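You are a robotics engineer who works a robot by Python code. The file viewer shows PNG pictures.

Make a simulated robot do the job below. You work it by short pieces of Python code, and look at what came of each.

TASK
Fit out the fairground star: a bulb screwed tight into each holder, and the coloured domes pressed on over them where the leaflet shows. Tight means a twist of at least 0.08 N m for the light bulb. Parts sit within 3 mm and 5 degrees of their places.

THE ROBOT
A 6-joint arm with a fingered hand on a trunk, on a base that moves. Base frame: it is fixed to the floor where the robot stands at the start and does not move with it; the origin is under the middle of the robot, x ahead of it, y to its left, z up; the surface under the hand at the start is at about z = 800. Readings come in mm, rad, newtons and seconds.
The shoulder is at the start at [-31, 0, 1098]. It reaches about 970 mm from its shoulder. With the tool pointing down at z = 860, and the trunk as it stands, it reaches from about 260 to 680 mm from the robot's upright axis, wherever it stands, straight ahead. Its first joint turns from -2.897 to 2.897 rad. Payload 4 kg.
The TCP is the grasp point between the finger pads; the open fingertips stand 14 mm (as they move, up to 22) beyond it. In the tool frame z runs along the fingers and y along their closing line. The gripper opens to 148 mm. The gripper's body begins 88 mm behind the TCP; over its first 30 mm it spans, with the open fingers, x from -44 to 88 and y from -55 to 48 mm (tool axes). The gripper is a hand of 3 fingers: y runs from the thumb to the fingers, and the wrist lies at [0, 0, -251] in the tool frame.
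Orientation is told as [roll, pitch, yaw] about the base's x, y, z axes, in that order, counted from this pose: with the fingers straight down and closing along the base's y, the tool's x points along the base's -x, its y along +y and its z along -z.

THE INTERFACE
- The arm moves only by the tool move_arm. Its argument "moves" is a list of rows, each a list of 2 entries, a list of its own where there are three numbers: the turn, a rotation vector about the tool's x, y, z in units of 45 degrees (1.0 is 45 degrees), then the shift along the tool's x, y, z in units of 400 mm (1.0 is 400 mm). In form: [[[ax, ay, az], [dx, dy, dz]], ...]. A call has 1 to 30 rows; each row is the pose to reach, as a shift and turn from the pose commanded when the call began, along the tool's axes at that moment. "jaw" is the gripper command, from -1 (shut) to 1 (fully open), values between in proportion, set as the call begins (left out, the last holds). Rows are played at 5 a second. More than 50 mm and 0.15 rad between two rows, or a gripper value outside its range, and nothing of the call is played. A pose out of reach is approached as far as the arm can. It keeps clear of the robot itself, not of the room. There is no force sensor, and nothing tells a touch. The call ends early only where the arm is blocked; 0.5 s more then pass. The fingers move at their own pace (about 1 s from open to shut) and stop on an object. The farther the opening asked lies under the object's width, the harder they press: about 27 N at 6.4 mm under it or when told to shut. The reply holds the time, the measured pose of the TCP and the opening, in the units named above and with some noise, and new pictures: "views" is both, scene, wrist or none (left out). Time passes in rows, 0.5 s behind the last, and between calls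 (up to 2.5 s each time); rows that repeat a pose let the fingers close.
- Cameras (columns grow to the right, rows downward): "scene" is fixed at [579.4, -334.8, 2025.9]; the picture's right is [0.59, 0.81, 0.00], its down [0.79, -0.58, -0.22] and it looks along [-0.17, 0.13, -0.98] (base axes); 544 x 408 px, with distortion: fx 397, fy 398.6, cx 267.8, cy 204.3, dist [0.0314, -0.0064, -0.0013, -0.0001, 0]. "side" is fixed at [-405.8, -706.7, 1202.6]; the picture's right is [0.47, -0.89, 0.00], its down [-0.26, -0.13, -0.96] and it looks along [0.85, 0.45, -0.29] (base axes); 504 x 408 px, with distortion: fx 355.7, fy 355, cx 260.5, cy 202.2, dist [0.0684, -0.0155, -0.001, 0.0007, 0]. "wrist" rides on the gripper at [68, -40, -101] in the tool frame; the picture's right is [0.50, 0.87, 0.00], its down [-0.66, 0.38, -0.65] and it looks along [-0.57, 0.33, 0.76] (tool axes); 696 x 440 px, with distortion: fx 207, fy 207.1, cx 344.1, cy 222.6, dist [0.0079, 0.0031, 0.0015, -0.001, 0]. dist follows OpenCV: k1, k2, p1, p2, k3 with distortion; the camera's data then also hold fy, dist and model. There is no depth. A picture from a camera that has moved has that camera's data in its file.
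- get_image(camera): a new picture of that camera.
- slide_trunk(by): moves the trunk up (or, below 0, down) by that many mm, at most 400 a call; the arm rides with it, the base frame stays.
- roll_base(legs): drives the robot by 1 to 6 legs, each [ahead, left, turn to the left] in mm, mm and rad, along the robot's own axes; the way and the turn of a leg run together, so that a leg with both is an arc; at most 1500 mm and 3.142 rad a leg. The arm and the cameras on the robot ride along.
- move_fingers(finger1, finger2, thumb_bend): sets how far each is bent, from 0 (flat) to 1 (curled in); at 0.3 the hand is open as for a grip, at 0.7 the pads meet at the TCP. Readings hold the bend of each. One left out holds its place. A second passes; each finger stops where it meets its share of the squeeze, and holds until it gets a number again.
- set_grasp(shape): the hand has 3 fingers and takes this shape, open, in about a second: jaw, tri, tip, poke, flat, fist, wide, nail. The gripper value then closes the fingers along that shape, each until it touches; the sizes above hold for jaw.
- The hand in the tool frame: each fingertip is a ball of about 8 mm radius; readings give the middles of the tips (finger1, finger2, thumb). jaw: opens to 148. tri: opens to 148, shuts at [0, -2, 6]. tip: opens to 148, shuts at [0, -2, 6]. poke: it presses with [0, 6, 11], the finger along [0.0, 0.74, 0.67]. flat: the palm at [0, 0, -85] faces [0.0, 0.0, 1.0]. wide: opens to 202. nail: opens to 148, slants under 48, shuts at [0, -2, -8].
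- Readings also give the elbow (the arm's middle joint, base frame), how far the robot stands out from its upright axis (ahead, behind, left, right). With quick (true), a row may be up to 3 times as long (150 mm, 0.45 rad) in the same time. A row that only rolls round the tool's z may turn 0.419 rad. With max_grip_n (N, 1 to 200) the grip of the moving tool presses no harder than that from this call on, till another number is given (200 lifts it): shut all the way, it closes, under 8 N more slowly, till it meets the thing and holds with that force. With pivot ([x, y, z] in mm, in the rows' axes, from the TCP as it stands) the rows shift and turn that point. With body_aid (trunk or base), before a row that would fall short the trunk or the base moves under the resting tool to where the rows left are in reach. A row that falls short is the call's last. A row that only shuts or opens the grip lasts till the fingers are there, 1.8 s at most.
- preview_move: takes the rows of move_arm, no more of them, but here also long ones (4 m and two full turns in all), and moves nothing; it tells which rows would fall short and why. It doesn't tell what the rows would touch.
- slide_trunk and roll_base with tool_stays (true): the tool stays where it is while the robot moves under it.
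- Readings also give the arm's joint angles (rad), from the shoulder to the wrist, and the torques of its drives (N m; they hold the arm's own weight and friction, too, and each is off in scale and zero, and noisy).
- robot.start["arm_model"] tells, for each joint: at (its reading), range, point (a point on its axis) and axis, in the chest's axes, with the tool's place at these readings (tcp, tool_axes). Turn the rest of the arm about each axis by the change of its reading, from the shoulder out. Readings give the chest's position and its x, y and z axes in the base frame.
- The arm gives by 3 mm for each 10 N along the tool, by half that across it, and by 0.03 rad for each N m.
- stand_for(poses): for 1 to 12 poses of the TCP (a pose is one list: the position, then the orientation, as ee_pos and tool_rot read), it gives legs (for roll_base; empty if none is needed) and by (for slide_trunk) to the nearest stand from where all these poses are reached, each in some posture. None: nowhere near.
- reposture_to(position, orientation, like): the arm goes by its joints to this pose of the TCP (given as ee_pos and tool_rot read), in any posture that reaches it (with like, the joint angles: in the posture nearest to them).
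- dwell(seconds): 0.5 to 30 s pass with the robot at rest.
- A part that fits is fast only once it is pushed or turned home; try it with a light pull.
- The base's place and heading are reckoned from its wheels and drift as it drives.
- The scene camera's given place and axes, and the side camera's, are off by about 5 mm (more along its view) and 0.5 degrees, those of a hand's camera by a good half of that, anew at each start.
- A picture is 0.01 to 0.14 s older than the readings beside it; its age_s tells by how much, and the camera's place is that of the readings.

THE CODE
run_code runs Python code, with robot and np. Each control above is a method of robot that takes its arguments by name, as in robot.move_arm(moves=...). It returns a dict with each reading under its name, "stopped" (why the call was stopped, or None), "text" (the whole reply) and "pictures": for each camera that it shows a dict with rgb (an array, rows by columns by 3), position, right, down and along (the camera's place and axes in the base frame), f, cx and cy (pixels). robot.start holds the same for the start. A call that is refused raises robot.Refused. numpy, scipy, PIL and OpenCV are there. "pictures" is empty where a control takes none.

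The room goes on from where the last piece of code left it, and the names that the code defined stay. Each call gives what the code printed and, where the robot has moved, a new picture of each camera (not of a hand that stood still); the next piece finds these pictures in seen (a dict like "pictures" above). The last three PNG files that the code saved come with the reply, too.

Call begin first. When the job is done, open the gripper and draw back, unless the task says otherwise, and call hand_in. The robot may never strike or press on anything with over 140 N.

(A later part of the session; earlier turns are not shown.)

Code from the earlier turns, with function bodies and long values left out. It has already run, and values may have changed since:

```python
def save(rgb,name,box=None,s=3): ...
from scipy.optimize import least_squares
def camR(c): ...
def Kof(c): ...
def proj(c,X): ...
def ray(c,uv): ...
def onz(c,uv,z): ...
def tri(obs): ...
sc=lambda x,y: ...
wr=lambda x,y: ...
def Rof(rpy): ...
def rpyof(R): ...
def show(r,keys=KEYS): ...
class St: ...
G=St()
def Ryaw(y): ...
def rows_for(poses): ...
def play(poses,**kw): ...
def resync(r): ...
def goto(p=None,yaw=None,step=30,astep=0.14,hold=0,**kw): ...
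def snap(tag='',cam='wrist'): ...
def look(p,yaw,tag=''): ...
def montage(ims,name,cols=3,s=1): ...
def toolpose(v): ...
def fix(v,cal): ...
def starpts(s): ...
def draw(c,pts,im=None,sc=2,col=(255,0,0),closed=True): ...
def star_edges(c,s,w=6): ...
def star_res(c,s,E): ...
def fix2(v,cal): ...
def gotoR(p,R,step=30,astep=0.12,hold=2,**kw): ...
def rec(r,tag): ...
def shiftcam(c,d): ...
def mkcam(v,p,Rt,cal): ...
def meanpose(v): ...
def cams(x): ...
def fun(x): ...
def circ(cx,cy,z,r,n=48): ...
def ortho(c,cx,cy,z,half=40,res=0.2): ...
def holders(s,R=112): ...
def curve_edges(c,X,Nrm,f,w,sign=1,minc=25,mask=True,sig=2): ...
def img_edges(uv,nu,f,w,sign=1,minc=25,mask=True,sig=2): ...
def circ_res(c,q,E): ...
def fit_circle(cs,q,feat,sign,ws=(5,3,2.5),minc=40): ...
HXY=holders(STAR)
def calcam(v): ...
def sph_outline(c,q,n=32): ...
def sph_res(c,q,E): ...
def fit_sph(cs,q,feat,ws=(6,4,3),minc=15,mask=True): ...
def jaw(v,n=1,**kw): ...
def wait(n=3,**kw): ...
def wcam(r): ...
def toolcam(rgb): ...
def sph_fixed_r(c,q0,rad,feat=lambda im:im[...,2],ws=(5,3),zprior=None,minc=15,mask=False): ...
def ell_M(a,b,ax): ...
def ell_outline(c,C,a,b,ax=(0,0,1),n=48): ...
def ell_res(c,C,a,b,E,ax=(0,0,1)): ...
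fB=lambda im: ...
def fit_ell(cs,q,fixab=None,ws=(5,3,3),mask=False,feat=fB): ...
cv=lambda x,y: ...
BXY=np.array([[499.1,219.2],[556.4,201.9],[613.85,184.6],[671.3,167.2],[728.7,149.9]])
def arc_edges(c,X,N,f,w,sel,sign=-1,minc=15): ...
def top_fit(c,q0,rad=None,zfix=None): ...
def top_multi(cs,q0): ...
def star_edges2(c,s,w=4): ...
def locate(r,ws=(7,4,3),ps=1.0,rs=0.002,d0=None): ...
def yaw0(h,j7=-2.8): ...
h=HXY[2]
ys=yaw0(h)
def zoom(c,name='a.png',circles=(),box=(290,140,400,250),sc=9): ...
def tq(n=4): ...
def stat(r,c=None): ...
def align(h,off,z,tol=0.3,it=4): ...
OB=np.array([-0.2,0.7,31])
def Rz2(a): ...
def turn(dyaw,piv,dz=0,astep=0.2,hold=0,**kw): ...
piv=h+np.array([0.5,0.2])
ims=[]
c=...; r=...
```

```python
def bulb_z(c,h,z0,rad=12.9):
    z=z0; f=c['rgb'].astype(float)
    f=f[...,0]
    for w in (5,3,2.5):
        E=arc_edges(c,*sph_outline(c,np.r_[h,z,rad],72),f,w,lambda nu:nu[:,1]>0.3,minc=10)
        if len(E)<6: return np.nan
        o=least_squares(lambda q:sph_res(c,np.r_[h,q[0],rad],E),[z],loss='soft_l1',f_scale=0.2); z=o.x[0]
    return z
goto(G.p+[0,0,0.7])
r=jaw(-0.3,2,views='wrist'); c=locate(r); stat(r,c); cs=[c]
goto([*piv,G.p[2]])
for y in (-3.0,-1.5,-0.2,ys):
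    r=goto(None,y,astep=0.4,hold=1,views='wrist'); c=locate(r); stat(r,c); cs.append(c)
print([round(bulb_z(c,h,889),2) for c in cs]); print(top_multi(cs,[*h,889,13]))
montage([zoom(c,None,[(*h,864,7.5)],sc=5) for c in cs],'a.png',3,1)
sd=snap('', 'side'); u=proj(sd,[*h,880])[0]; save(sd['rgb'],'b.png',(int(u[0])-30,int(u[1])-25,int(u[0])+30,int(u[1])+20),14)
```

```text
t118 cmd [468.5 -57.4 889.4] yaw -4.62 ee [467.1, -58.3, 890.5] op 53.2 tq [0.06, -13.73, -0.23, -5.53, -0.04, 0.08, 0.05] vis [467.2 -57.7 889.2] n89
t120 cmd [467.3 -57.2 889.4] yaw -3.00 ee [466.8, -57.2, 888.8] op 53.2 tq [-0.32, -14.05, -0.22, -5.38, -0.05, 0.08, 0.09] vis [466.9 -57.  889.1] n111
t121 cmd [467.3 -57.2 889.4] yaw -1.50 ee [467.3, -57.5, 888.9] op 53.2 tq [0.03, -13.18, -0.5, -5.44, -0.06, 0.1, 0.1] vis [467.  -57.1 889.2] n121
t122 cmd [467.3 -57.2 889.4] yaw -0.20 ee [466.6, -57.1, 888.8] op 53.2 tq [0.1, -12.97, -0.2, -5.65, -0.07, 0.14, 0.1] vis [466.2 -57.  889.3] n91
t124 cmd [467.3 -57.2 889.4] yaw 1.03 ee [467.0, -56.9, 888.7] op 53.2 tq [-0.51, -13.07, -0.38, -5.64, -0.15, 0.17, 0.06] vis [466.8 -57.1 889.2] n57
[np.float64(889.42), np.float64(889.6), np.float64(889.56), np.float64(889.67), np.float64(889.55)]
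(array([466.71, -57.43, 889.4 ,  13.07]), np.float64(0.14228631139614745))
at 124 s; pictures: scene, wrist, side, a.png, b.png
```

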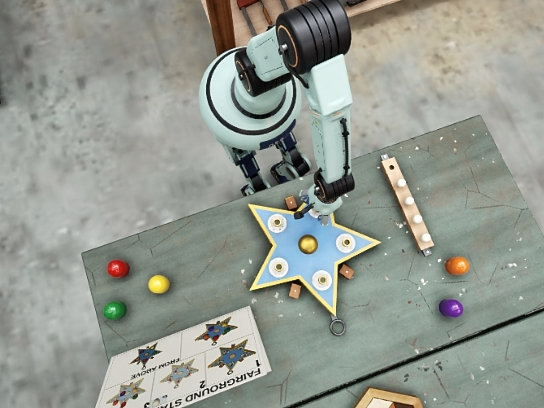

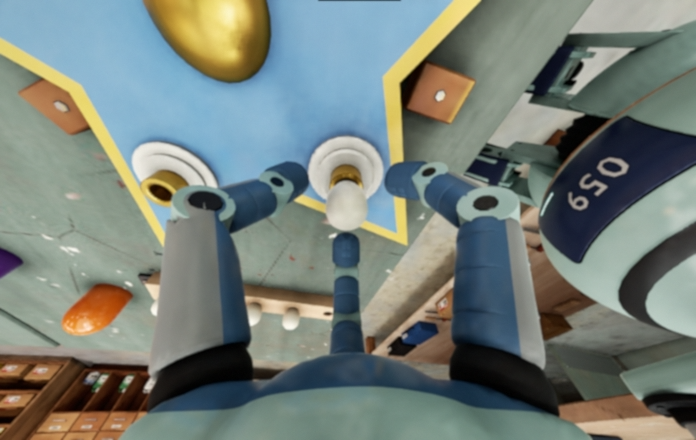

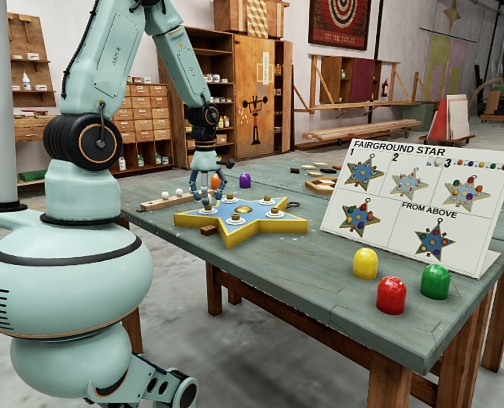

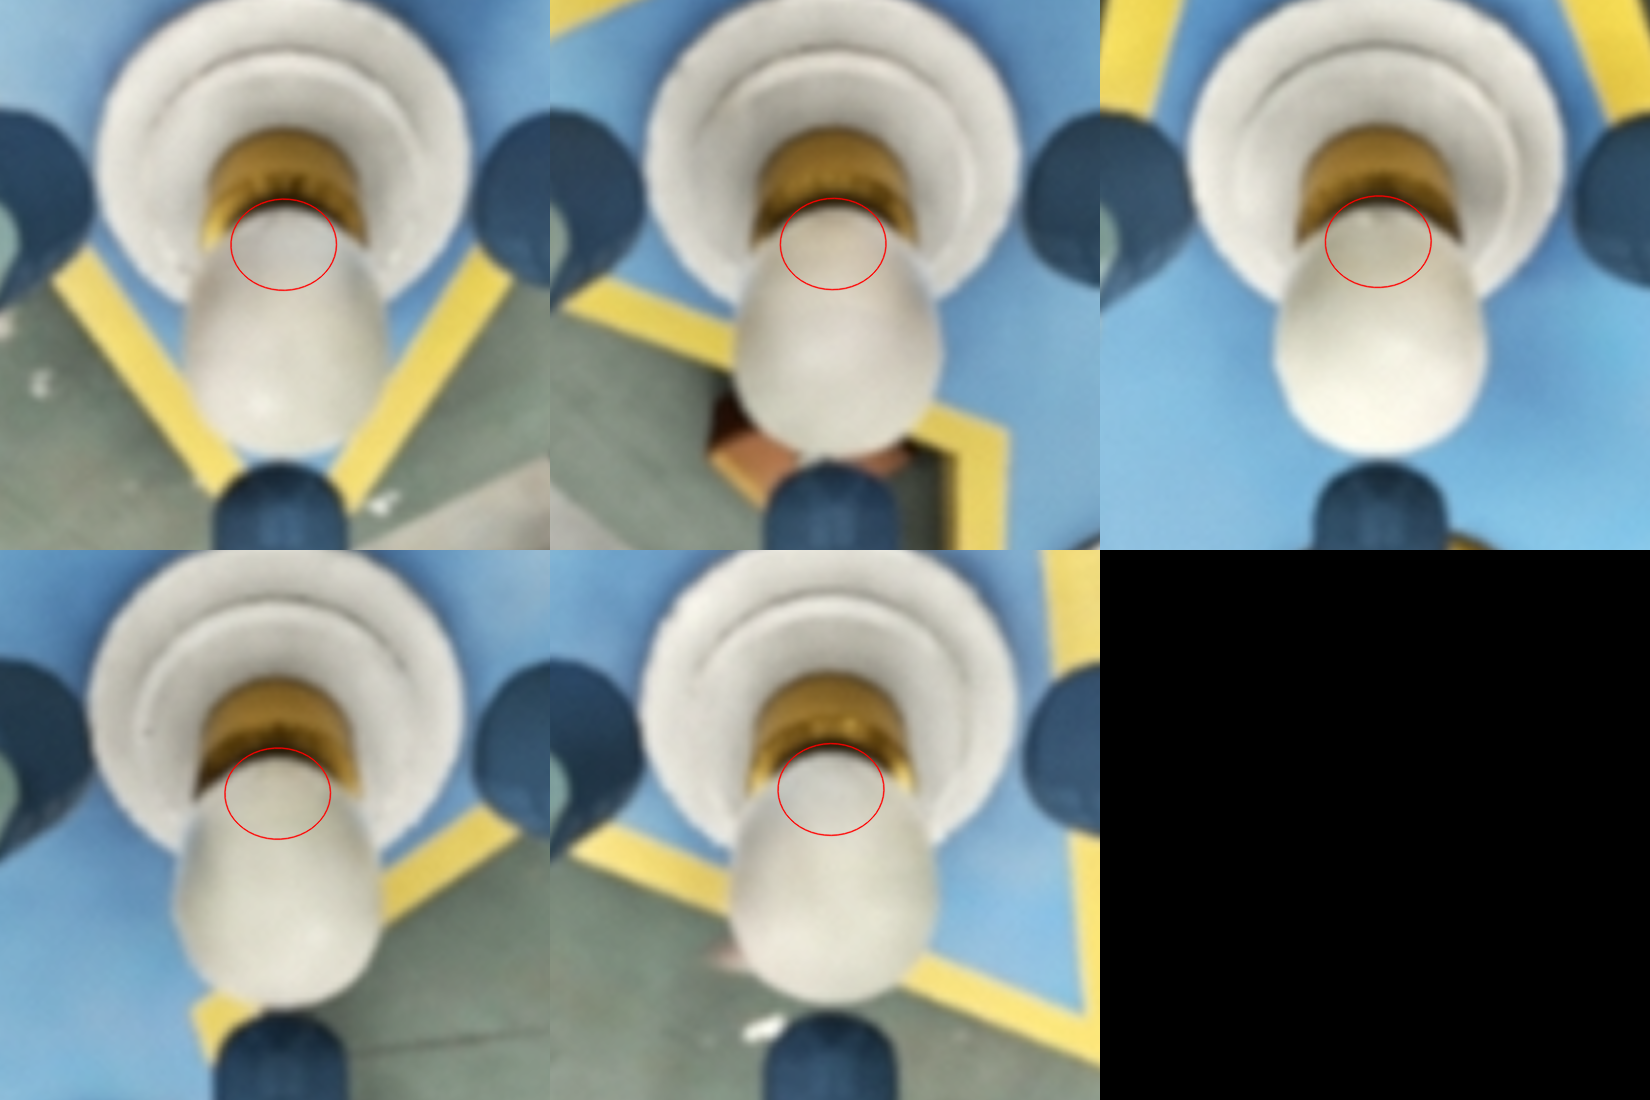

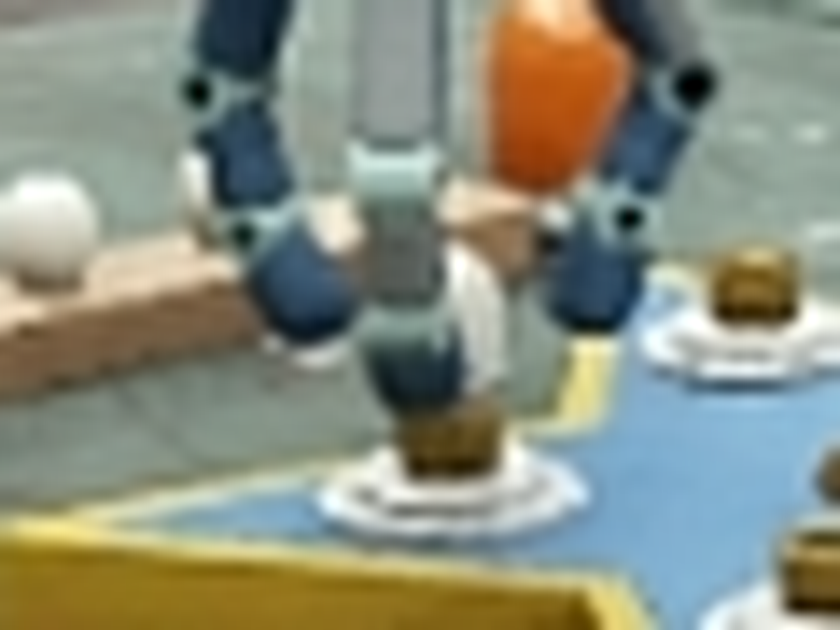

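```python
OG=np.array([0,1.0,0])
def gp(piv,yaw): return piv-(Ryaw(yaw)@OG)[:2]
print('free',tq(8))
piv=h+np.array([0.4,0.2])
goto([*gp(piv,ys),891],hold=1)
r=jaw(-1,2,max_grip_n=8,views='wrist'); c=locate(r); stat(r,c); print(r['fingertips'])
ims=[]
for i in range(19):
    r=turn(-0.3,piv,dz=-0.145,astep=0.1,views='wrist'); c=locate(r); stat(r,c); print('    bz',round(bulb_z(c,h,c['tp'][2]-1.5),2))
    if r['stopped'] or r['joint torques'][6]>0.15:
        t=tq(4); print(t)
        if t[6]>0.12: break
print(r['joint angles'], tq())
```

```text
free [ -0.02 -13.59  -0.4   -5.46  -0.06   0.11   0.06]
t131 cmd [468.  -57.7 891. ] yaw 1.03 ee [467.8, -57.3, 891.0] op 22.9 tq [0.15, -13.35, -0.35, -4.88, -0.15, 0.44, 0.03] vis [468.5 -57.8 890.5] n71
[[18.3, 10.4, 4.6], [-16.0, 8.9, 5.5], [0.3, -16.8, 5.5]]
t132 cmd [467.8 -57.9 890.9] yaw 0.73 ee [467.1, -58.4, 890.4] op 22.8 tq [-0.23, -13.13, -0.24, -4.91, -0.14, 0.55, 0.04] vis [468.  -58.  890.2] n46
    bz 889.43
t132 cmd [467.6 -58.1 890.7] yaw 0.43 ee [467.1, -58.9, 891.1] op 22.3 tq [0.56, -12.03, -0.45, -3.46, -0.1, 1.04, 0.12] vis [467.6 -58.7 890. ] n64
    bz 889.33
t134 cmd [467.3 -58.2 890.6] yaw 0.13 ee [467.3, -59.2, 891.3] op 21.4 tq [-0.18, -12.99, -0.37, -4.69, -0.1, 0.33, 0.05] vis [467.7 -58.8 890.2] n109
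    bz 889.21
t135 cmd [467.  -58.2 890.4] yaw -0.17 ee [467.0, -58.7, 891.6] op 21.9 tq [-0.74, -13.9, -0.4, -4.53, 0.15, 0.8, 0.08] vis [467.  -58.8 890.3] n91
    bz 889.07
t136 cmd [466.7 -58.1 890.3] yaw -0.47 ee [466.7, -58.9, 891.3] op 22.1 tq [-0.65, -12.91, -0.28, -4.28, 0.17, 0.73, 0.04] vis [466.6 -58.8 890. ] n145
    bz 888.95
t137 cmd [466.5 -57.9 890.1] yaw -0.77 ee [465.6, -58.2, 890.2] op 21.9 tq [-0.91, -13.85, -0.34, -4.15, 0.15, 0.69, 0.07] vis [465.9 -59.  889.8] n173
    bz 888.79
t138 cmd [466.3 -57.7 890. ] yaw -1.07 ee [465.2, -58.1, 890.0] op 21.9 tq [-0.16, -13.03, -0.53, -5.02, 0.2, 0.4, 0.03] vis [465.5 -58.7 889.6] n122
    bz 888.65
t139 cmd [466.2 -57.4 889.8] yaw -1.37 ee [465.6, -58.9, 889.1] op 22.1 tq [-0.63, -13.69, -0.25, -4.88, 0.33, 0.52, 0.11] vis [464.9 -58.1 889.6] n118
    bz 888.36
t140 cmd [466.2 -57.1 889.7] yaw -1.67 ee [465.7, -58.4, 888.6] op 22.2 tq [-1.4, -13.18, -0.28, -5.86, 0.23, 0.08, 0.02] vis [465.1 -57.6 889.2] n109
    bz 888.31
t141 cmd [466.2 -56.8 889.6] yaw -1.97 ee [464.1, -57.8, 889.7] op 22.6 tq [-0.69, -13.49, -0.42, -5.3, 0.29, 0.14, 0.03] vis [464.9 -57.1 889.1] n122
    bz 888.26
t142 cmd [466.4 -56.5 889.4] yaw -2.27 ee [464.0, -57.5, 889.6] op 22.2 tq [-0.5, -14.31, -0.18, -5.65, 0.17, -0.02, 0.01] vis [465.  -57.  888.9] n168
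    bz 888.11
t143 cmd [466.6 -56.3 889.3] yaw -2.57 ee [464.5, -56.1, 888.0] op 22.2 tq [-0.36, -13.81, -0.05, -5.65, 0.11, -0.15, 0.0] vis [465.2 -56.  888.9] n116
    bz 887.96
t144 cmd [466.9 -56.2 889.1] yaw -2.87 ee [464.4, -56.1, 889.5] op 22.2 tq [0.26, -13.77, -0.39, -6.72, -0.12, -0.57, 0.01] vis [466.  -56.1 888.8] n117
    bz 887.67
t145 cmd [467.2 -56.2 889. ] yaw -3.17 ee [464.6, -55.9, 889.8] op 22.3 tq [0.44, -15.27, -0.4, -7.33, -0.18, -0.41, 0.09] vis [466.1 -56.  889.1] n112
    bz 887.41
t146 cmd [467.5 -56.2 888.8] yaw -3.47 ee [465.9, -55.4, 888.2] op 23.0 tq [0.34, -14.04, -0.28, -5.81, -0.17, -0.16, 0.01] vis [466.5 -55.4 888.7] n62
    bz 887.41
t148 cmd [467.8 -56.4 888.7] yaw -3.77 ee [466.6, -55.3, 889.5] op 22.3 tq [0.81, -14.7, -0.41, -7.63, -0.26, -0.5, 0.08] vis [467.3 -55.6 889. ] n44
    bz 887.29
t148 cmd [468.  -56.6 888.5] yaw -4.07 ee [467.1, -55.5, 889.0] op 21.8 tq [1.31, -14.15, -0.38, -6.71, -0.36, -0.42, -0.04] vis [467.8 -55.9 888.7] n76
    bz 887.26
t150 cmd [468.1 -56.8 888.4] yaw -4.37 ee [468.3, -56.5, 887.5] op 22.7 tq [1.27, -13.63, -0.41, -5.27, -0.44, 0.14, 0.08] vis [468.2 -56.3 888.3] n85
    bz 887.07
t151 cmd [468.2 -57.1 888.2] yaw -4.67 ee [468.6, -56.9, 887.1] op 22.3 tq [1.35, -13.0, -0.35, -4.33, -0.4, 0.32, 0.03] vis [468.4 -56.7 887.9] n86
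    bz 886.8
[0.162, 0.223, 0.0, 2.311, 0.054, 0.452, 2.89] [  0.79 -13.11  -0.29  -4.21  -0.34   0.62   0.05]
at 153 s; pictures: scene, wrist, side
```

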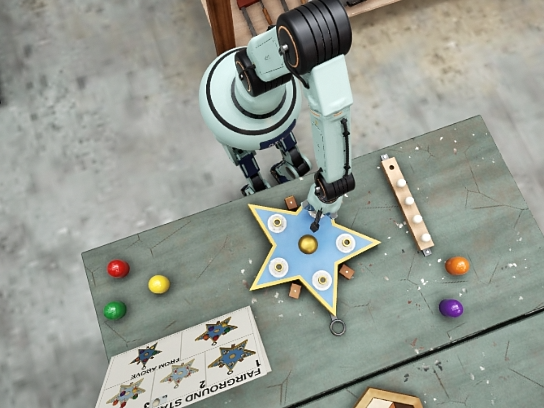

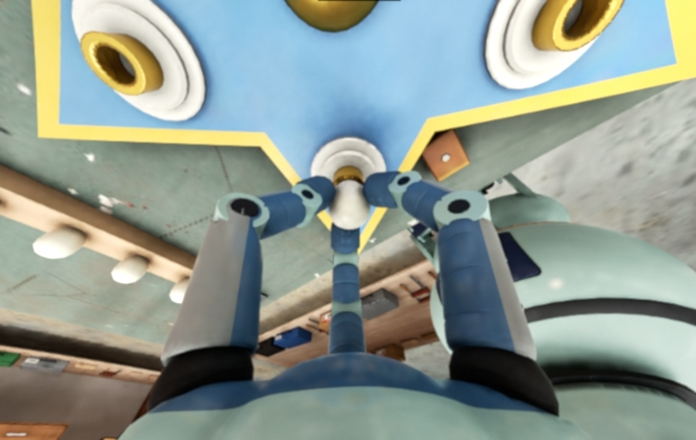

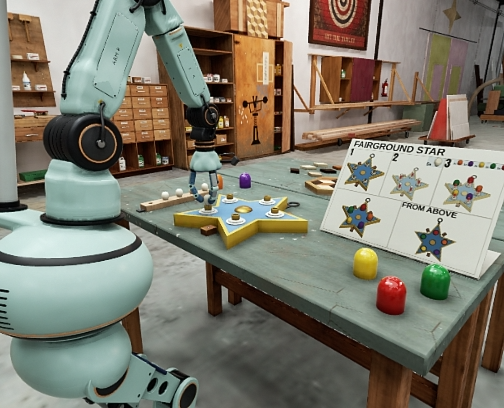

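```python
OG=np.array([0.4,2.0,0])
def regrip(piv,ys,z,N=8):
    jaw(-0.35,1)
    goto(None,ys,astep=0.4)
    goto([*gp(piv,ys),z],hold=1)
    r=jaw(-1,2,max_grip_n=N,views='wrist'); c=locate(r); stat(r,c); return r,c
def stroke(h,piv,n=19,da=0.3,verbose=True,thr=0.11):
    for i in range(n):
        if G.last['joint angles'][6]+da>2.95: break
        r=turn(-da,piv,dz=-2.85*da/6.283,astep=0.1,views='wrist'); c=locate(r); bz=bulb_z(c,h,c['tp'][2]-1.5)
        if verbose: print(f"  yaw {G.yaw:.2f} op {r['opening']} tq {r['joint torques']} vis-h {(c['tp'][:2]-h).round(1)} z {c['tp'][2]:.1f} bz {bz:.2f}")
        if r['stopped']: return 'stopped',bz
        if r['joint torques'][6]>thr:
            t=tq(4); print('   mean',t)
            if t[6]>thr: return 'tight',bz
    return 'end',bz
regrip(piv,ys,888.5)
print(stroke(h,piv))
```

```text
t160 cmd [469.1 -57.9 888.5] yaw 1.03 ee [467.4, -58.3, 889.5] op 21.0 tq [0.26, -14.23, -0.31, -5.86, -0.08, 0.02, 0.05] vis [468.2 -58.9 889.4] n71
  yaw 0.73 op 20.6 tq [0.55, -15.0, -0.37, -6.22, -0.17, 0.16, 0.03] vis-h [ 0.9 -1.9] z 890.1 bz 886.88
  yaw 0.43 op 20.7 tq [0.61, -14.52, -0.24, -6.73, 0.09, 0.03, 0.05] vis-h [ 0.5 -1.9] z 889.6 bz 886.77
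  yaw 0.13 op 20.7 tq [0.46, -14.32, -0.46, -6.58, 0.04, 0.03, 0.07] vis-h [-0.  -1.8] z 889.5 bz 886.83
  yaw -0.17 op 20.8 tq [0.06, -14.47, -0.32, -6.17, 0.02, 0.09, 0.08] vis-h [-0.6 -1.9] z 889.0 bz 886.61
  yaw -0.47 op 20.8 tq [-0.68, -14.3, -0.16, -4.43, 0.14, 0.68, 0.08] vis-h [-1.4 -1.1] z 889.1 bz 886.34
  yaw -0.77 op 20.8 tq [-0.07, -13.86, -0.44, -5.3, 0.07, 0.28, 0.08] vis-h [-1.6 -0.9] z 889.0 bz 886.30
  yaw -1.07 op 21.2 tq [-0.59, -13.02, -0.42, -4.12, -0.03, 0.63, 0.08] vis-h [-2.1 -0.6] z 888.6 bz 886.15
  yaw -1.37 op 21.2 tq [-0.65, -13.12, -0.46, -3.61, 0.02, 0.91, 0.07] vis-h [-2.4  0.2] z 888.3 bz 885.90
  yaw -1.67 op 21.2 tq [-0.41, -14.23, -0.34, -3.83, 0.09, 0.96, 0.09] vis-h [-1.9  0.9] z 888.4 bz 885.88
  yaw -1.97 op 21.2 tq [-0.03, -14.08, -0.59, -5.08, 0.03, 0.51, 0.06] vis-h [-1.4  1.1] z 888.4 bz 885.81
  yaw -2.27 op 21.2 tq [-0.46, -13.44, -0.53, -3.94, 0.24, 0.7, 0.03] vis-h [-1.2  1.4] z 888.0 bz 885.54
  yaw -2.57 op 20.9 tq [-0.53, -13.55, -0.39, -3.8, 0.09, 0.93, 0.04] vis-h [-1.   1.8] z 887.9 bz 885.39
  yaw -2.87 op 20.9 tq [0.07, -13.13, -0.3, -4.82, 0.1, 0.26, 0.02] vis-h [-0.3  1.8] z 887.8 bz 885.18
  yaw -3.17 op 20.9 tq [-1.29, -13.19, -0.13, -3.1, 0.3, 1.25, 0.11] vis-h [-0.2  2.3] z 887.8 bz 885.05
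  yaw -3.47 op 20.9 tq [-0.76, -14.33, -0.3, -4.4, 0.1, 0.77, 0.02] vis-h [0.3 1.7] z 887.6 bz 884.82
  yaw -3.77 op 21.3 tq [-1.01, -13.44, -0.35, -4.06, 0.02, 0.69, 0.1] vis-h [0.7 1.1] z 887.4 bz 884.84
  yaw -4.07 op 21.2 tq [-1.24, -13.32, -0.48, -5.73, 0.17, 0.21, 0.09] vis-h [1.3 1. ] z 887.4 bz 884.77
  yaw -4.37 op 20.7 tq [-2.1, -13.95, -0.15, -4.85, 0.5, 0.37, 0.02] vis-h [1.3 1.1] z 887.3 bz 884.65
  yaw -4.67 op 20.3 tq [-1.7, -13.67, -0.19, -6.38, 0.33, -0.11, 0.08] vis-h [1.6 0.6] z 887.3 bz 884.34
('end', np.float64(884.3359722510631))
at 179 s; pictures: scene, wrist, side
```

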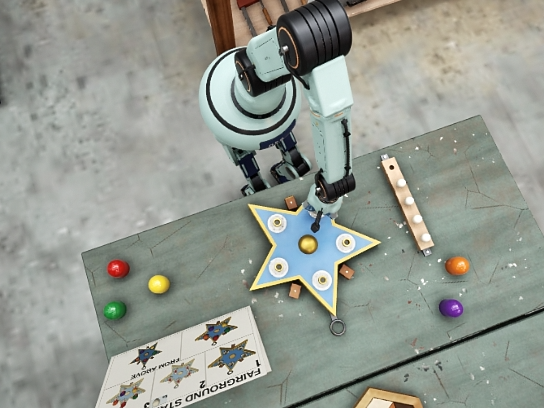

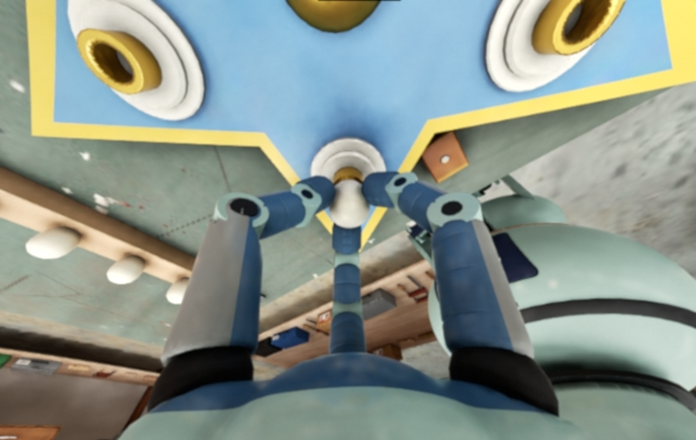

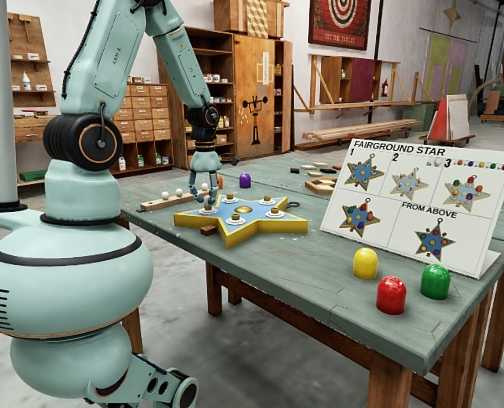

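```python
OG=np.array([0.3,1.7,0])
regrip(piv,ys,885.5)
print(stroke(h,piv))
```

```text
t187 cmd [468.8 -57.8 885.5] yaw 1.03 ee [465.7, -57.4, 886.7] op 23.0 tq [0.05, -13.56, -0.34, -5.82, -0.06, -0.09, 0.04] vis [466.7 -57.1 887.1] n68
  yaw 0.73 op 23.1 tq [-0.07, -14.13, -0.57, -6.2, -0.03, -0.29, 0.02] vis-h [ 0.2 -0.2] z 886.6 bz 884.24
  yaw 0.43 op 23.5 tq [0.8, -13.84, -0.29, -6.88, -0.09, -0.36, 0.0] vis-h [ 0.4 -0.2] z 886.5 bz 884.25
  yaw 0.13 op 22.5 tq [0.52, -13.93, -0.29, -5.37, -0.27, 0.21, 0.02] vis-h [-0.  -0.2] z 886.5 bz 884.17
  yaw -0.17 op 23.1 tq [1.69, -13.4, -0.32, -4.36, -0.4, 0.43, 0.03] vis-h [-0.4 -0.8] z 886.4 bz 884.08
  yaw -0.47 op 23.1 tq [1.22, -13.41, -0.39, -4.53, -0.32, 0.33, 0.06] vis-h [-0.4 -0.8] z 886.1 bz 883.70
  yaw -0.77 op 23.1 tq [0.73, -12.12, -0.37, -3.22, -0.21, 0.96, 0.16] vis-h [-0.5 -0.7] z 885.8 bz 883.75
   mean [  0.89 -12.1   -0.39  -3.66  -0.27   0.71   0.15]
('tight', np.float64(883.7543359986812))
at 195 s; pictures: scene, wrist, side
```

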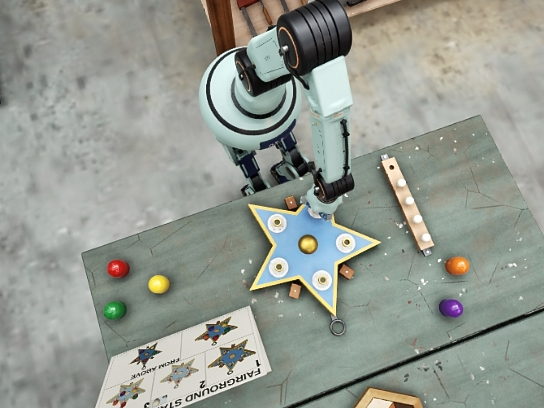

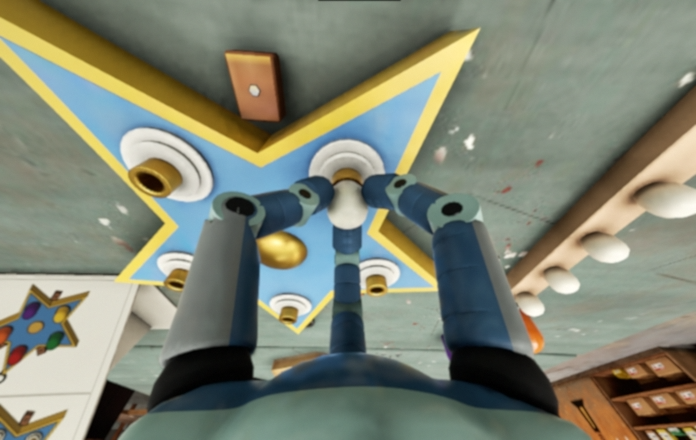

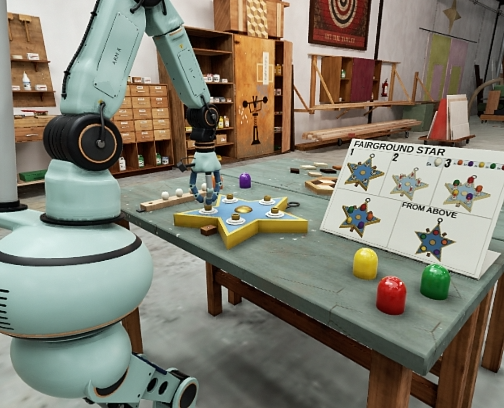

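```python
for i in range(6):
    r=turn(-0.06,piv,astep=0.03,views='wrist'); c=locate(r); t=tq(8)
    print(f"yaw {G.yaw:.2f} j7 {r['joint angles'][6]} op {r['opening']} {r['fingertips']} tq {t} {t[6]:.3f} bz {bulb_z(c,h,884):.2f}")
    if t[6]>0.2: break
```

```text
yaw -0.83 j7 -0.958 op 22.5 [[15.8, 9.9, 6.3], [-15.6, 9.8, 6.8], [0.6, -17.4, 4.8]] tq [  1.1  -12.91  -0.29  -4.14  -0.28   0.64   0.17] 0.175 bz 883.80
yaw -0.89 j7 -0.908 op 22.8 [[15.8, 9.9, 6.3], [-15.6, 9.8, 6.8], [0.6, -17.4, 4.8]] tq [  1.35 -12.86  -0.36  -4.02  -0.41   0.87   0.13] 0.134 bz 883.76
yaw -0.95 j7 -0.841 op 23.3 [[16.7, 9.7, 4.8], [-15.1, 9.8, 5.0], [-0.1, -18.0, 4.8]] tq [  0.58 -12.84  -0.38  -3.47  -0.2    1.02   0.1 ] 0.100 bz 883.80
yaw -1.01 j7 -0.784 op 24.2 [[16.1, 8.9, 5.7], [-15.9, 9.6, 5.1], [-0.1, -18.0, 4.8]] tq [  0.37 -12.62  -0.38  -2.86  -0.1    1.29   0.13] 0.126 bz 883.72
yaw -1.07 j7 -0.716 op 23.3 [[15.9, 8.5, 5.8], [-15.9, 9.6, 5.1], [-0.1, -18.0, 4.8]] tq [  0.54 -12.53  -0.29  -2.85  -0.08   1.34   0.19] 0.193 bz 883.78
yaw -1.13 j7 -0.661 op 22.7 [[16.3, 9.0, 5.5], [-15.9, 9.6, 5.1], [-0.1, -18.0, 4.8]] tq [  0.38 -12.47  -0.42  -2.7   -0.02   1.42   0.18] 0.179 bz 883.73
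at 223 s; pictures: scene, wrist, side
```

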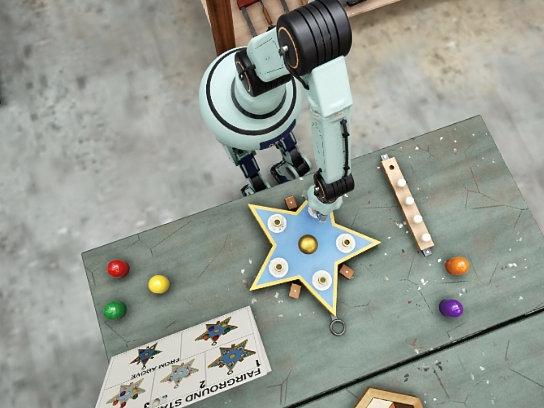

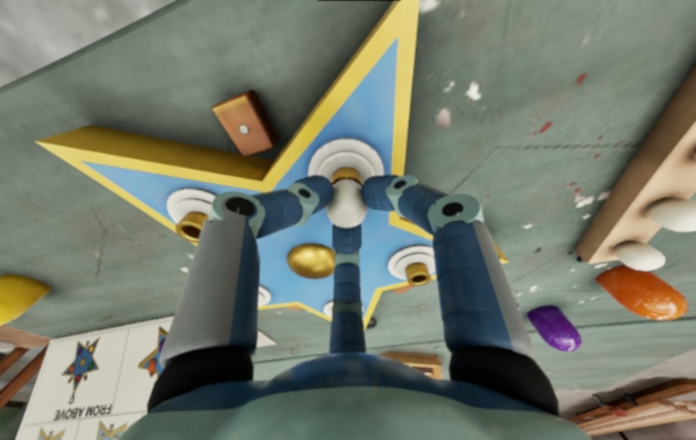

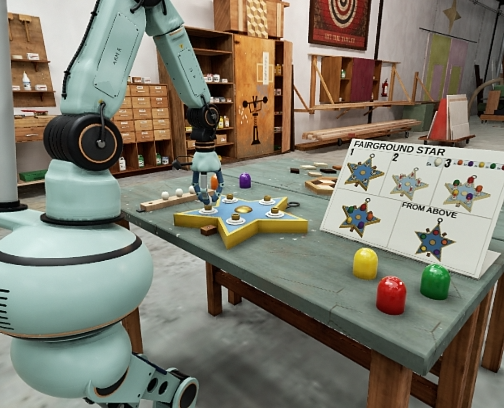

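```python
r=jaw(-1,2,max_grip_n=14); print(r['opening'],tq(4))
for i in range(5):
    r=turn(-0.08,piv,astep=0.04,views='wrist'); c=locate(r); t=tq(6)
    print(f"yaw {G.yaw:.2f} j7 {r['joint angles'][6]} op {r['opening']} {r['fingertips']} tq {t} {t[6]:.3f} bz {bulb_z(c,h,884):.2f}")
    if t[6]>0.27: break
```

```text
22.9 [  0.3  -12.61  -0.35  -2.58  -0.04   1.46   0.18]
yaw -1.21 j7 -0.595 op 22.5 [[14.8, 9.2, 4.8], [-15.9, 9.6, 5.1], [1.0, -17.2, 4.0]] tq [  0.05 -12.39  -0.37  -2.41   0.07   1.55   0.19] 0.192 bz 883.72
yaw -1.29 j7 -0.494 op 22.5 [[16.9, 8.8, 4.7], [-14.0, 9.2, 4.7], [1.0, -17.2, 4.0]] tq [  0.16 -12.54  -0.35  -2.53   0.1    1.46   0.24] 0.242 bz 883.64
yaw -1.37 j7 -0.438 op 22.4 [[15.8, 8.1, 5.3], [-12.6, 10.3, 4.8], [1.0, -17.2, 4.0]] tq [ -0.43 -12.11  -0.36  -1.72   0.44   1.9    0.34] 0.343 bz 883.72
at 237 s; pictures: scene, wrist, side
```

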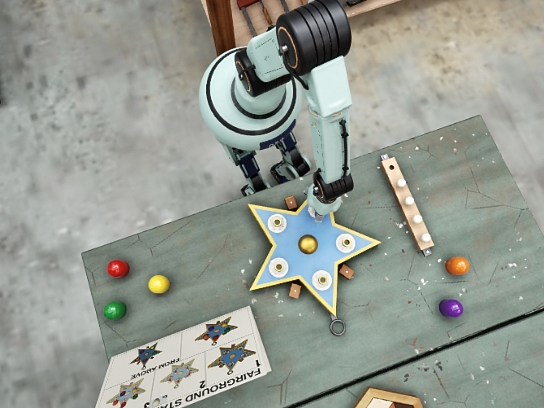

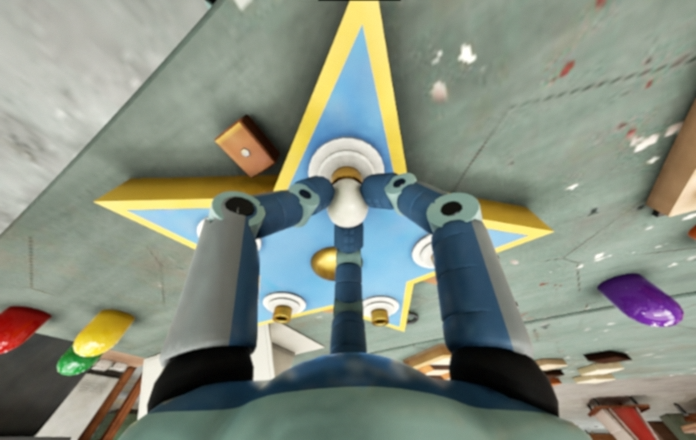

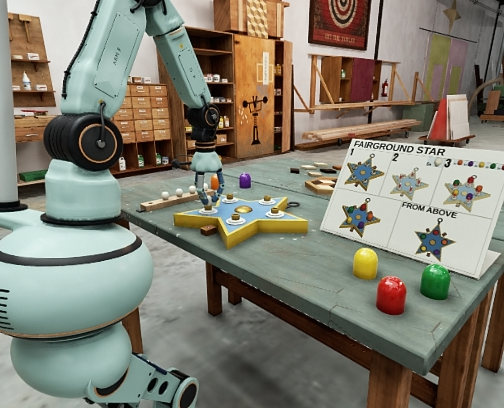

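```python
r=jaw(-0.3,2,views='wrist'); c=locate(r); stat(r,c); print(tq(4),bulb_z(c,h,884))
ims=[zoom(c,None,sc=5)]
r=goto(G.p+[0,0,55],step=15,hold=1,views='wrist'); c=locate(r); print(bulb_z(c,h,884)); ims.append(zoom(c,None,box=(290,90,400,200),sc=5))
def hover_bulb(k,yaw=0.75):
    goto([*BXY[k],940],yaw)
    r=goto([*gp(BXY[k],yaw),875],step=20,hold=2)
    r=goto([*gp(BXY[k],yaw),845],step=10,hold=3,views='wrist')
    return r
def bulb_in_tool(r,zt):
    t=toolcam(r['pictures']['wrist']['rgb']); q,E,e=top_fit(t,[0,1,zt,13],zfix=zt); return q,t
r=hover_bulb(1); show(r); c=wcam(r); q,t=bulb_in_tool(r,c['tp'][2]-843); print(c['tp'],q)
ims.append(draw(t,sph_outline(t,q)[0],None,sc=5)[700:1250,1450:2000])
montage(ims,'a.png',3,1)
```

```text
t239 cmd [465.6 -57.8 884.7] yaw -1.37 ee [462.6, -57.8, 886.7] op 52.7 tq [-0.04, -13.69, -0.38, -5.34, -0.02, 0.15, 0.03] vis [463.7 -56.9 886.4] n125
[  0.01 -13.38  -0.39  -5.41  -0.06   0.15   0.05] 883.5937709667878
883.6544855678221
clock: 248.3 | ee_pos: [556.0, 201.3, 845.5] | tool_rot: [-0.001, 0.003, 0.749] | opening: 52.7 | bend: [0.56, 0.56, 0.56] | joint angles: [-0.433, 0.543, 0.0, 1.878, -0.12, 0.585, -1.792] | joint torques: [-1.14, -19.87, -0.33, -6.22, -0.02, 0.14, 0.08] | robot x, y, heading: [143.4, 1.7, -0.003] | stopped: None
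[556.55 201.2  845.93] [ 1.12 -0.63  2.93 13.05]
at 248 s; pictures: scene, wrist, side, a.png
```

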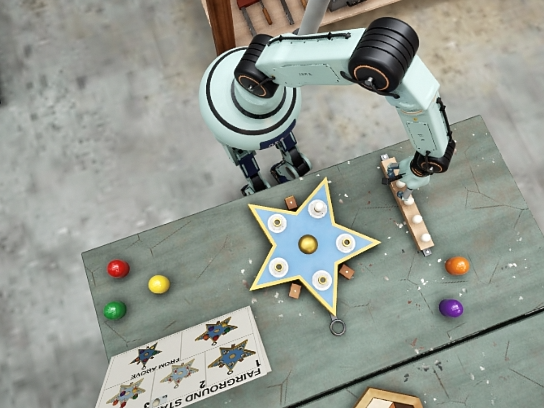

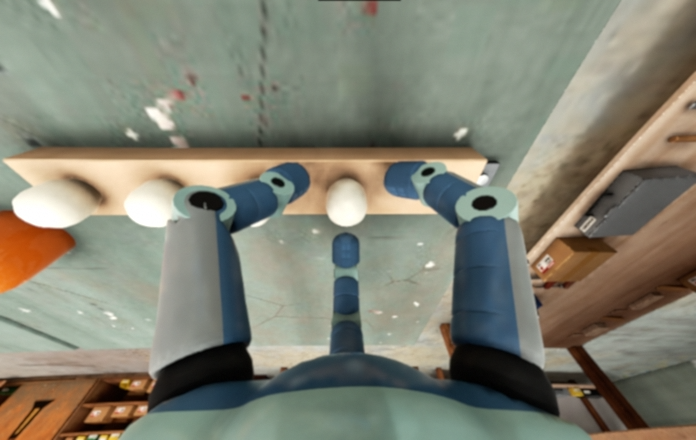

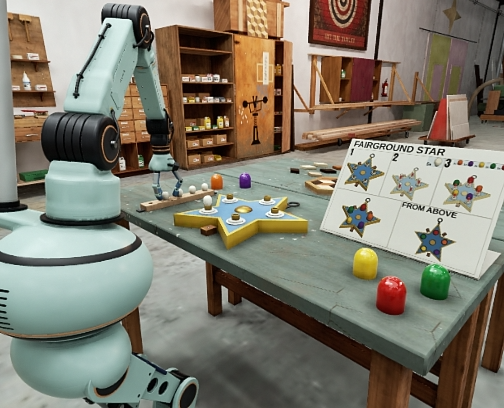

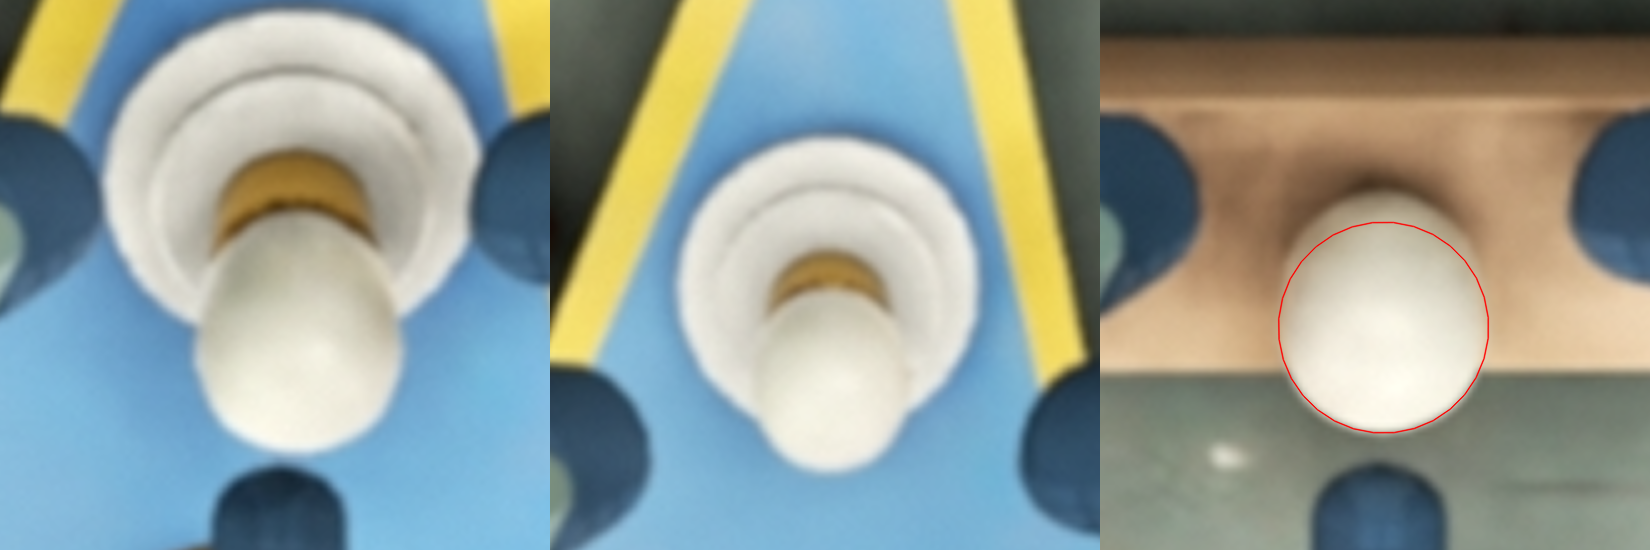

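```python
OG=np.array([0.2,1.4,0])
def centre_bulb():
    for i in range(4):
        r=wait(1,views='wrist'); c=wcam(r); q,t=bulb_in_tool(r,c['tp'][2]-843)
        e=G.R@np.r_[q[:2]-OG[:2],0]; e[2]=844.5-c['tp'][2]; print('  bulb',q,'corr',e)
        if np.linalg.norm(e[:2])<0.6 and abs(e[2])<1: break
        goto(G.p+e*0.85,hold=1)
    return q
def pick_bulb():
    q0=centre_bulb()
    r=jaw(-1,2,max_grip_n=8,views='wrist'); show(r,['opening','fingertips','joint torques'])
    r=goto(G.p+[0,0,28],step=4,hold=0)
    r=goto(G.p+[0,0,68],step=17,hold=2,views='wrist'); show(r,['opening','fingertips'])
    q,t=bulb_in_tool(r,q0[2]); print('  held',q)
    im=draw(t,sph_outline(t,q)[0],None,sc=8); im=draw(t,circ(q[0],q[1],q[2]+30,6),im,sc=8,col=(0,255,0))
    return q,im[160*8:250*8,300*8:395*8]
qh,im=pick_bulb(); save(im,'a.png',None,1)
```

```text
bulb [ 0.96 -0.62  3.03 12.94] corr [ 0.82 -1.99 -1.53]
  bulb [-0.15  1.2   1.4  12.96] corr [0.4  0.09 0.1 ]
opening: 22.6 | fingertips: [[15.7, 9.2, 4.5], [-17.6, 9.4, 5.1], [0.5, -16.8, 5.0]] | joint torques: [-1.3, -19.43, -0.44, -6.02, -0.06, 0.13, 0.03]
opening: 22.6 | fingertips: [[14.4, 9.4, 5.4], [-17.1, 10.2, 4.3], [0.5, -16.8, 5.0]]
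  held [-0.28  0.45  1.4  12.82]
at 255 s; pictures: scene, wrist, side, a.png
```

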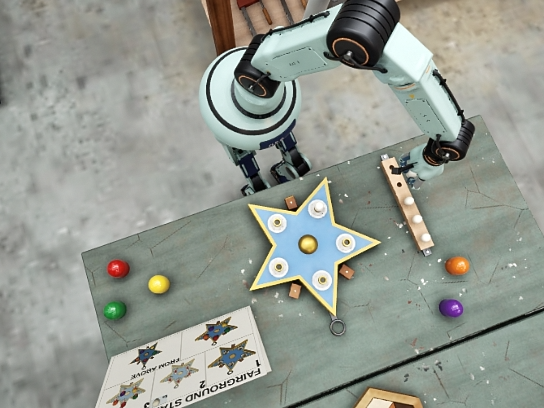

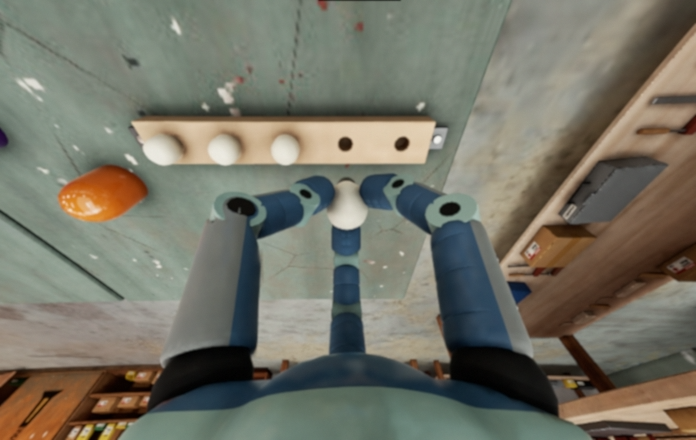

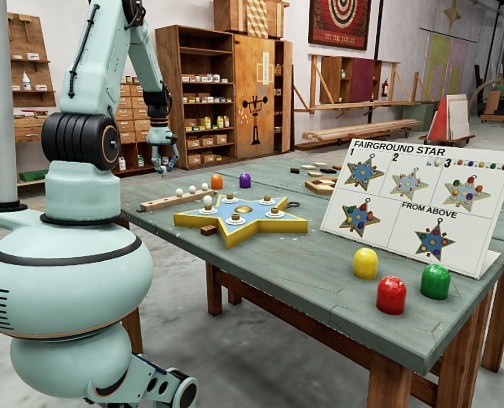

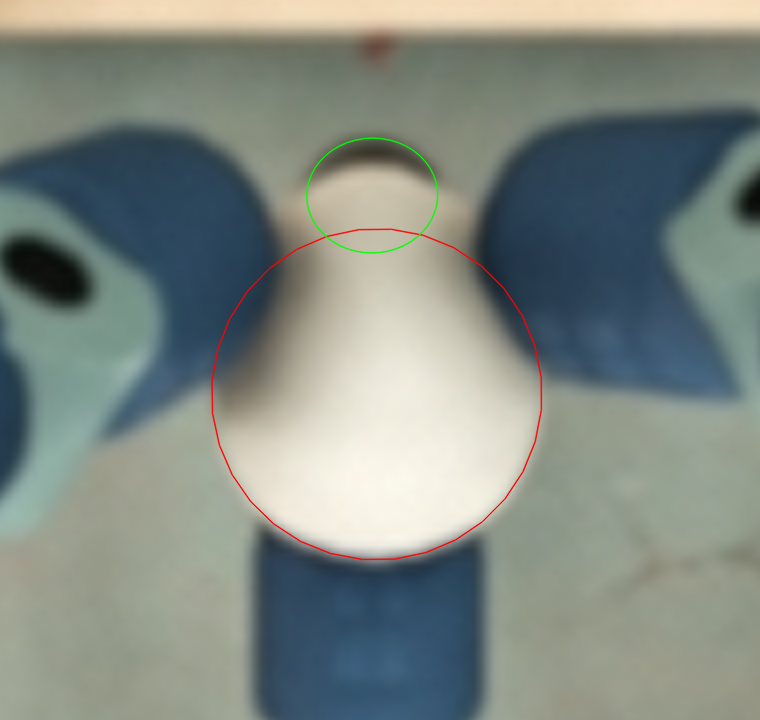

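```python
def insert_bulb(h,qh):
    ys=yaw0(h)
    goto([*h,945],ys)
    goto([*h,904],ys,step=15,hold=2)
    ob=np.array([qh[0],qh[1],qh[2]+30])
    r,c=align(h,ob,898+qh[2]); 
    off=G.p-c['tp']; piv=h+off[:2]; t0=r['joint torques']
    ims=[zoom(c,None,[(*h,864,7.5)],sc=4)]
    for dz in (2,2,1.5,1.5,1,1):
        r=goto(G.p-[0,0,dz],hold=1,views='wrist'); c=locate(r); bz=bulb_z(c,h,c['tp'][2]-qh[2])
        lag=c['tp'][2]+off[2]-G.p[2]
        print(f"  op {r['opening']} tq {r['joint torques']} base-h {((c['tp']+c['tR']@ob)[:2]-h).round(1)} z {c['tp'][2]:.1f} lag {lag:.1f} bz {bz:.1f}")
        ims.append(zoom(c,None,[(*h,864,7.5)],sc=4))
        if lag>1.2 and bz<893: break
    montage(ims,'a.png',4,1)
    return ys,piv,bz,lag
h=HXY[3]
ys,piv,bz,lag=insert_bulb(h,qh)
if bz<893: print(stroke(h,piv,da=0.47))
```

```text
align err [ 0.48 -0.94 -6.06] tilt [-1. -4.]
 align err [-0.34 -0.35 -1.99] tilt [-0. -4.]
 align err [0.28 0.48 0.03] tilt [-1. -4.]
 align err [-0.33 -0.34  0.05] tilt [-0. -4.]
  op 22.4 tq [0.6, -13.68, -0.23, -5.44, -0.04, 0.14, 0.05] base-h [0.4 0.1] z 897.0 lag -0.4 bz 895.7
  op 21.9 tq [0.8, -14.29, -0.42, -5.39, 0.16, 0.15, 0.01] base-h [-0.2 -0.5] z 894.6 lag -0.8 bz 892.1
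  op 21.9 tq [0.4, -12.75, -0.39, -4.04, 0.08, 0.6, -0.01] base-h [-0.4 -0.4] z 894.4 lag 0.5 bz 892.1
  op 22.4 tq [0.49, -11.55, -0.32, -3.08, 0.05, 0.78, -0.01] base-h [-0.6 -0.4] z 894.1 lag 1.7 bz 892.1
  yaw 0.20 op 22.7 tq [0.39, -11.48, -0.45, -4.29, -0.17, 0.28, 0.08] vis-h [-0.8 -0.8] z 893.6 bz 891.97
  yaw -0.27 op 22.9 tq [0.52, -11.51, -0.42, -4.06, -0.03, 0.22, 0.07] vis-h [-1.2 -0.5] z 893.2 bz 891.64
  yaw -0.74 op 22.7 tq [1.95, -11.5, -0.3, -4.58, -0.29, 0.15, -0.02] vis-h [-1.5 -0.4] z 893.5 bz 891.55
  yaw -1.21 op 22.0 tq [1.14, -10.85, -0.34, -4.38, -0.37, 0.26, 0.04] vis-h [-1.4  0.4] z 892.8 bz 891.27
  yaw -1.68 op 22.0 tq [1.68, -11.21, -0.45, -3.83, -0.25, 0.09, 0.06] vis-h [-1.   0.7] z 892.4 bz 890.84
  yaw -2.15 op 22.8 tq [0.6, -12.25, -0.4, -3.38, -0.08, 0.67, 0.07] vis-h [-0.9  1.1] z 892.0 bz 890.51
  yaw -2.62 op 23.2 tq [1.53, -11.23, -0.27, -2.78, -0.36, 0.64, 0.12] vis-h [-0.5  0.8] z 891.8 bz 890.52
   mean [  1.45 -11.01  -0.25  -3.03  -0.46   0.73   0.06]
  yaw -3.09 op 23.1 tq [1.44, -11.85, -0.29, -3.09, -0.24, 0.69, 0.09] vis-h [0.1 0.6] z 891.7 bz 890.26
  yaw -3.56 op 23.2 tq [1.7, -11.89, -0.38, -3.06, -0.33, 0.91, 0.03] vis-h [0.4 0.4] z 891.7 bz 890.33
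  yaw -4.03 op 23.2 tq [0.61, -11.31, -0.35, -3.05, -0.08, 0.72, 0.1] vis-h [0.6 0.1] z 891.4 bz 889.90
  yaw -4.50 op 23.1 tq [1.25, -12.34, -0.28, -3.3, -0.29, 0.59, 0.08] vis-h [ 0.  -0.7] z 891.3 bz 889.76
  yaw -4.97 op 22.0 tq [0.79, -12.09, -0.14, -3.27, -0.12, 0.74, 0.13] vis-h [-0.  -0.4] z 891.2 bz 889.66
   mean [  0.49 -11.62  -0.28  -3.39  -0.15   0.79   0.06]
('end', np.float64(889.6551453999798))
at 286 s; pictures: scene, wrist, side, a.png
```

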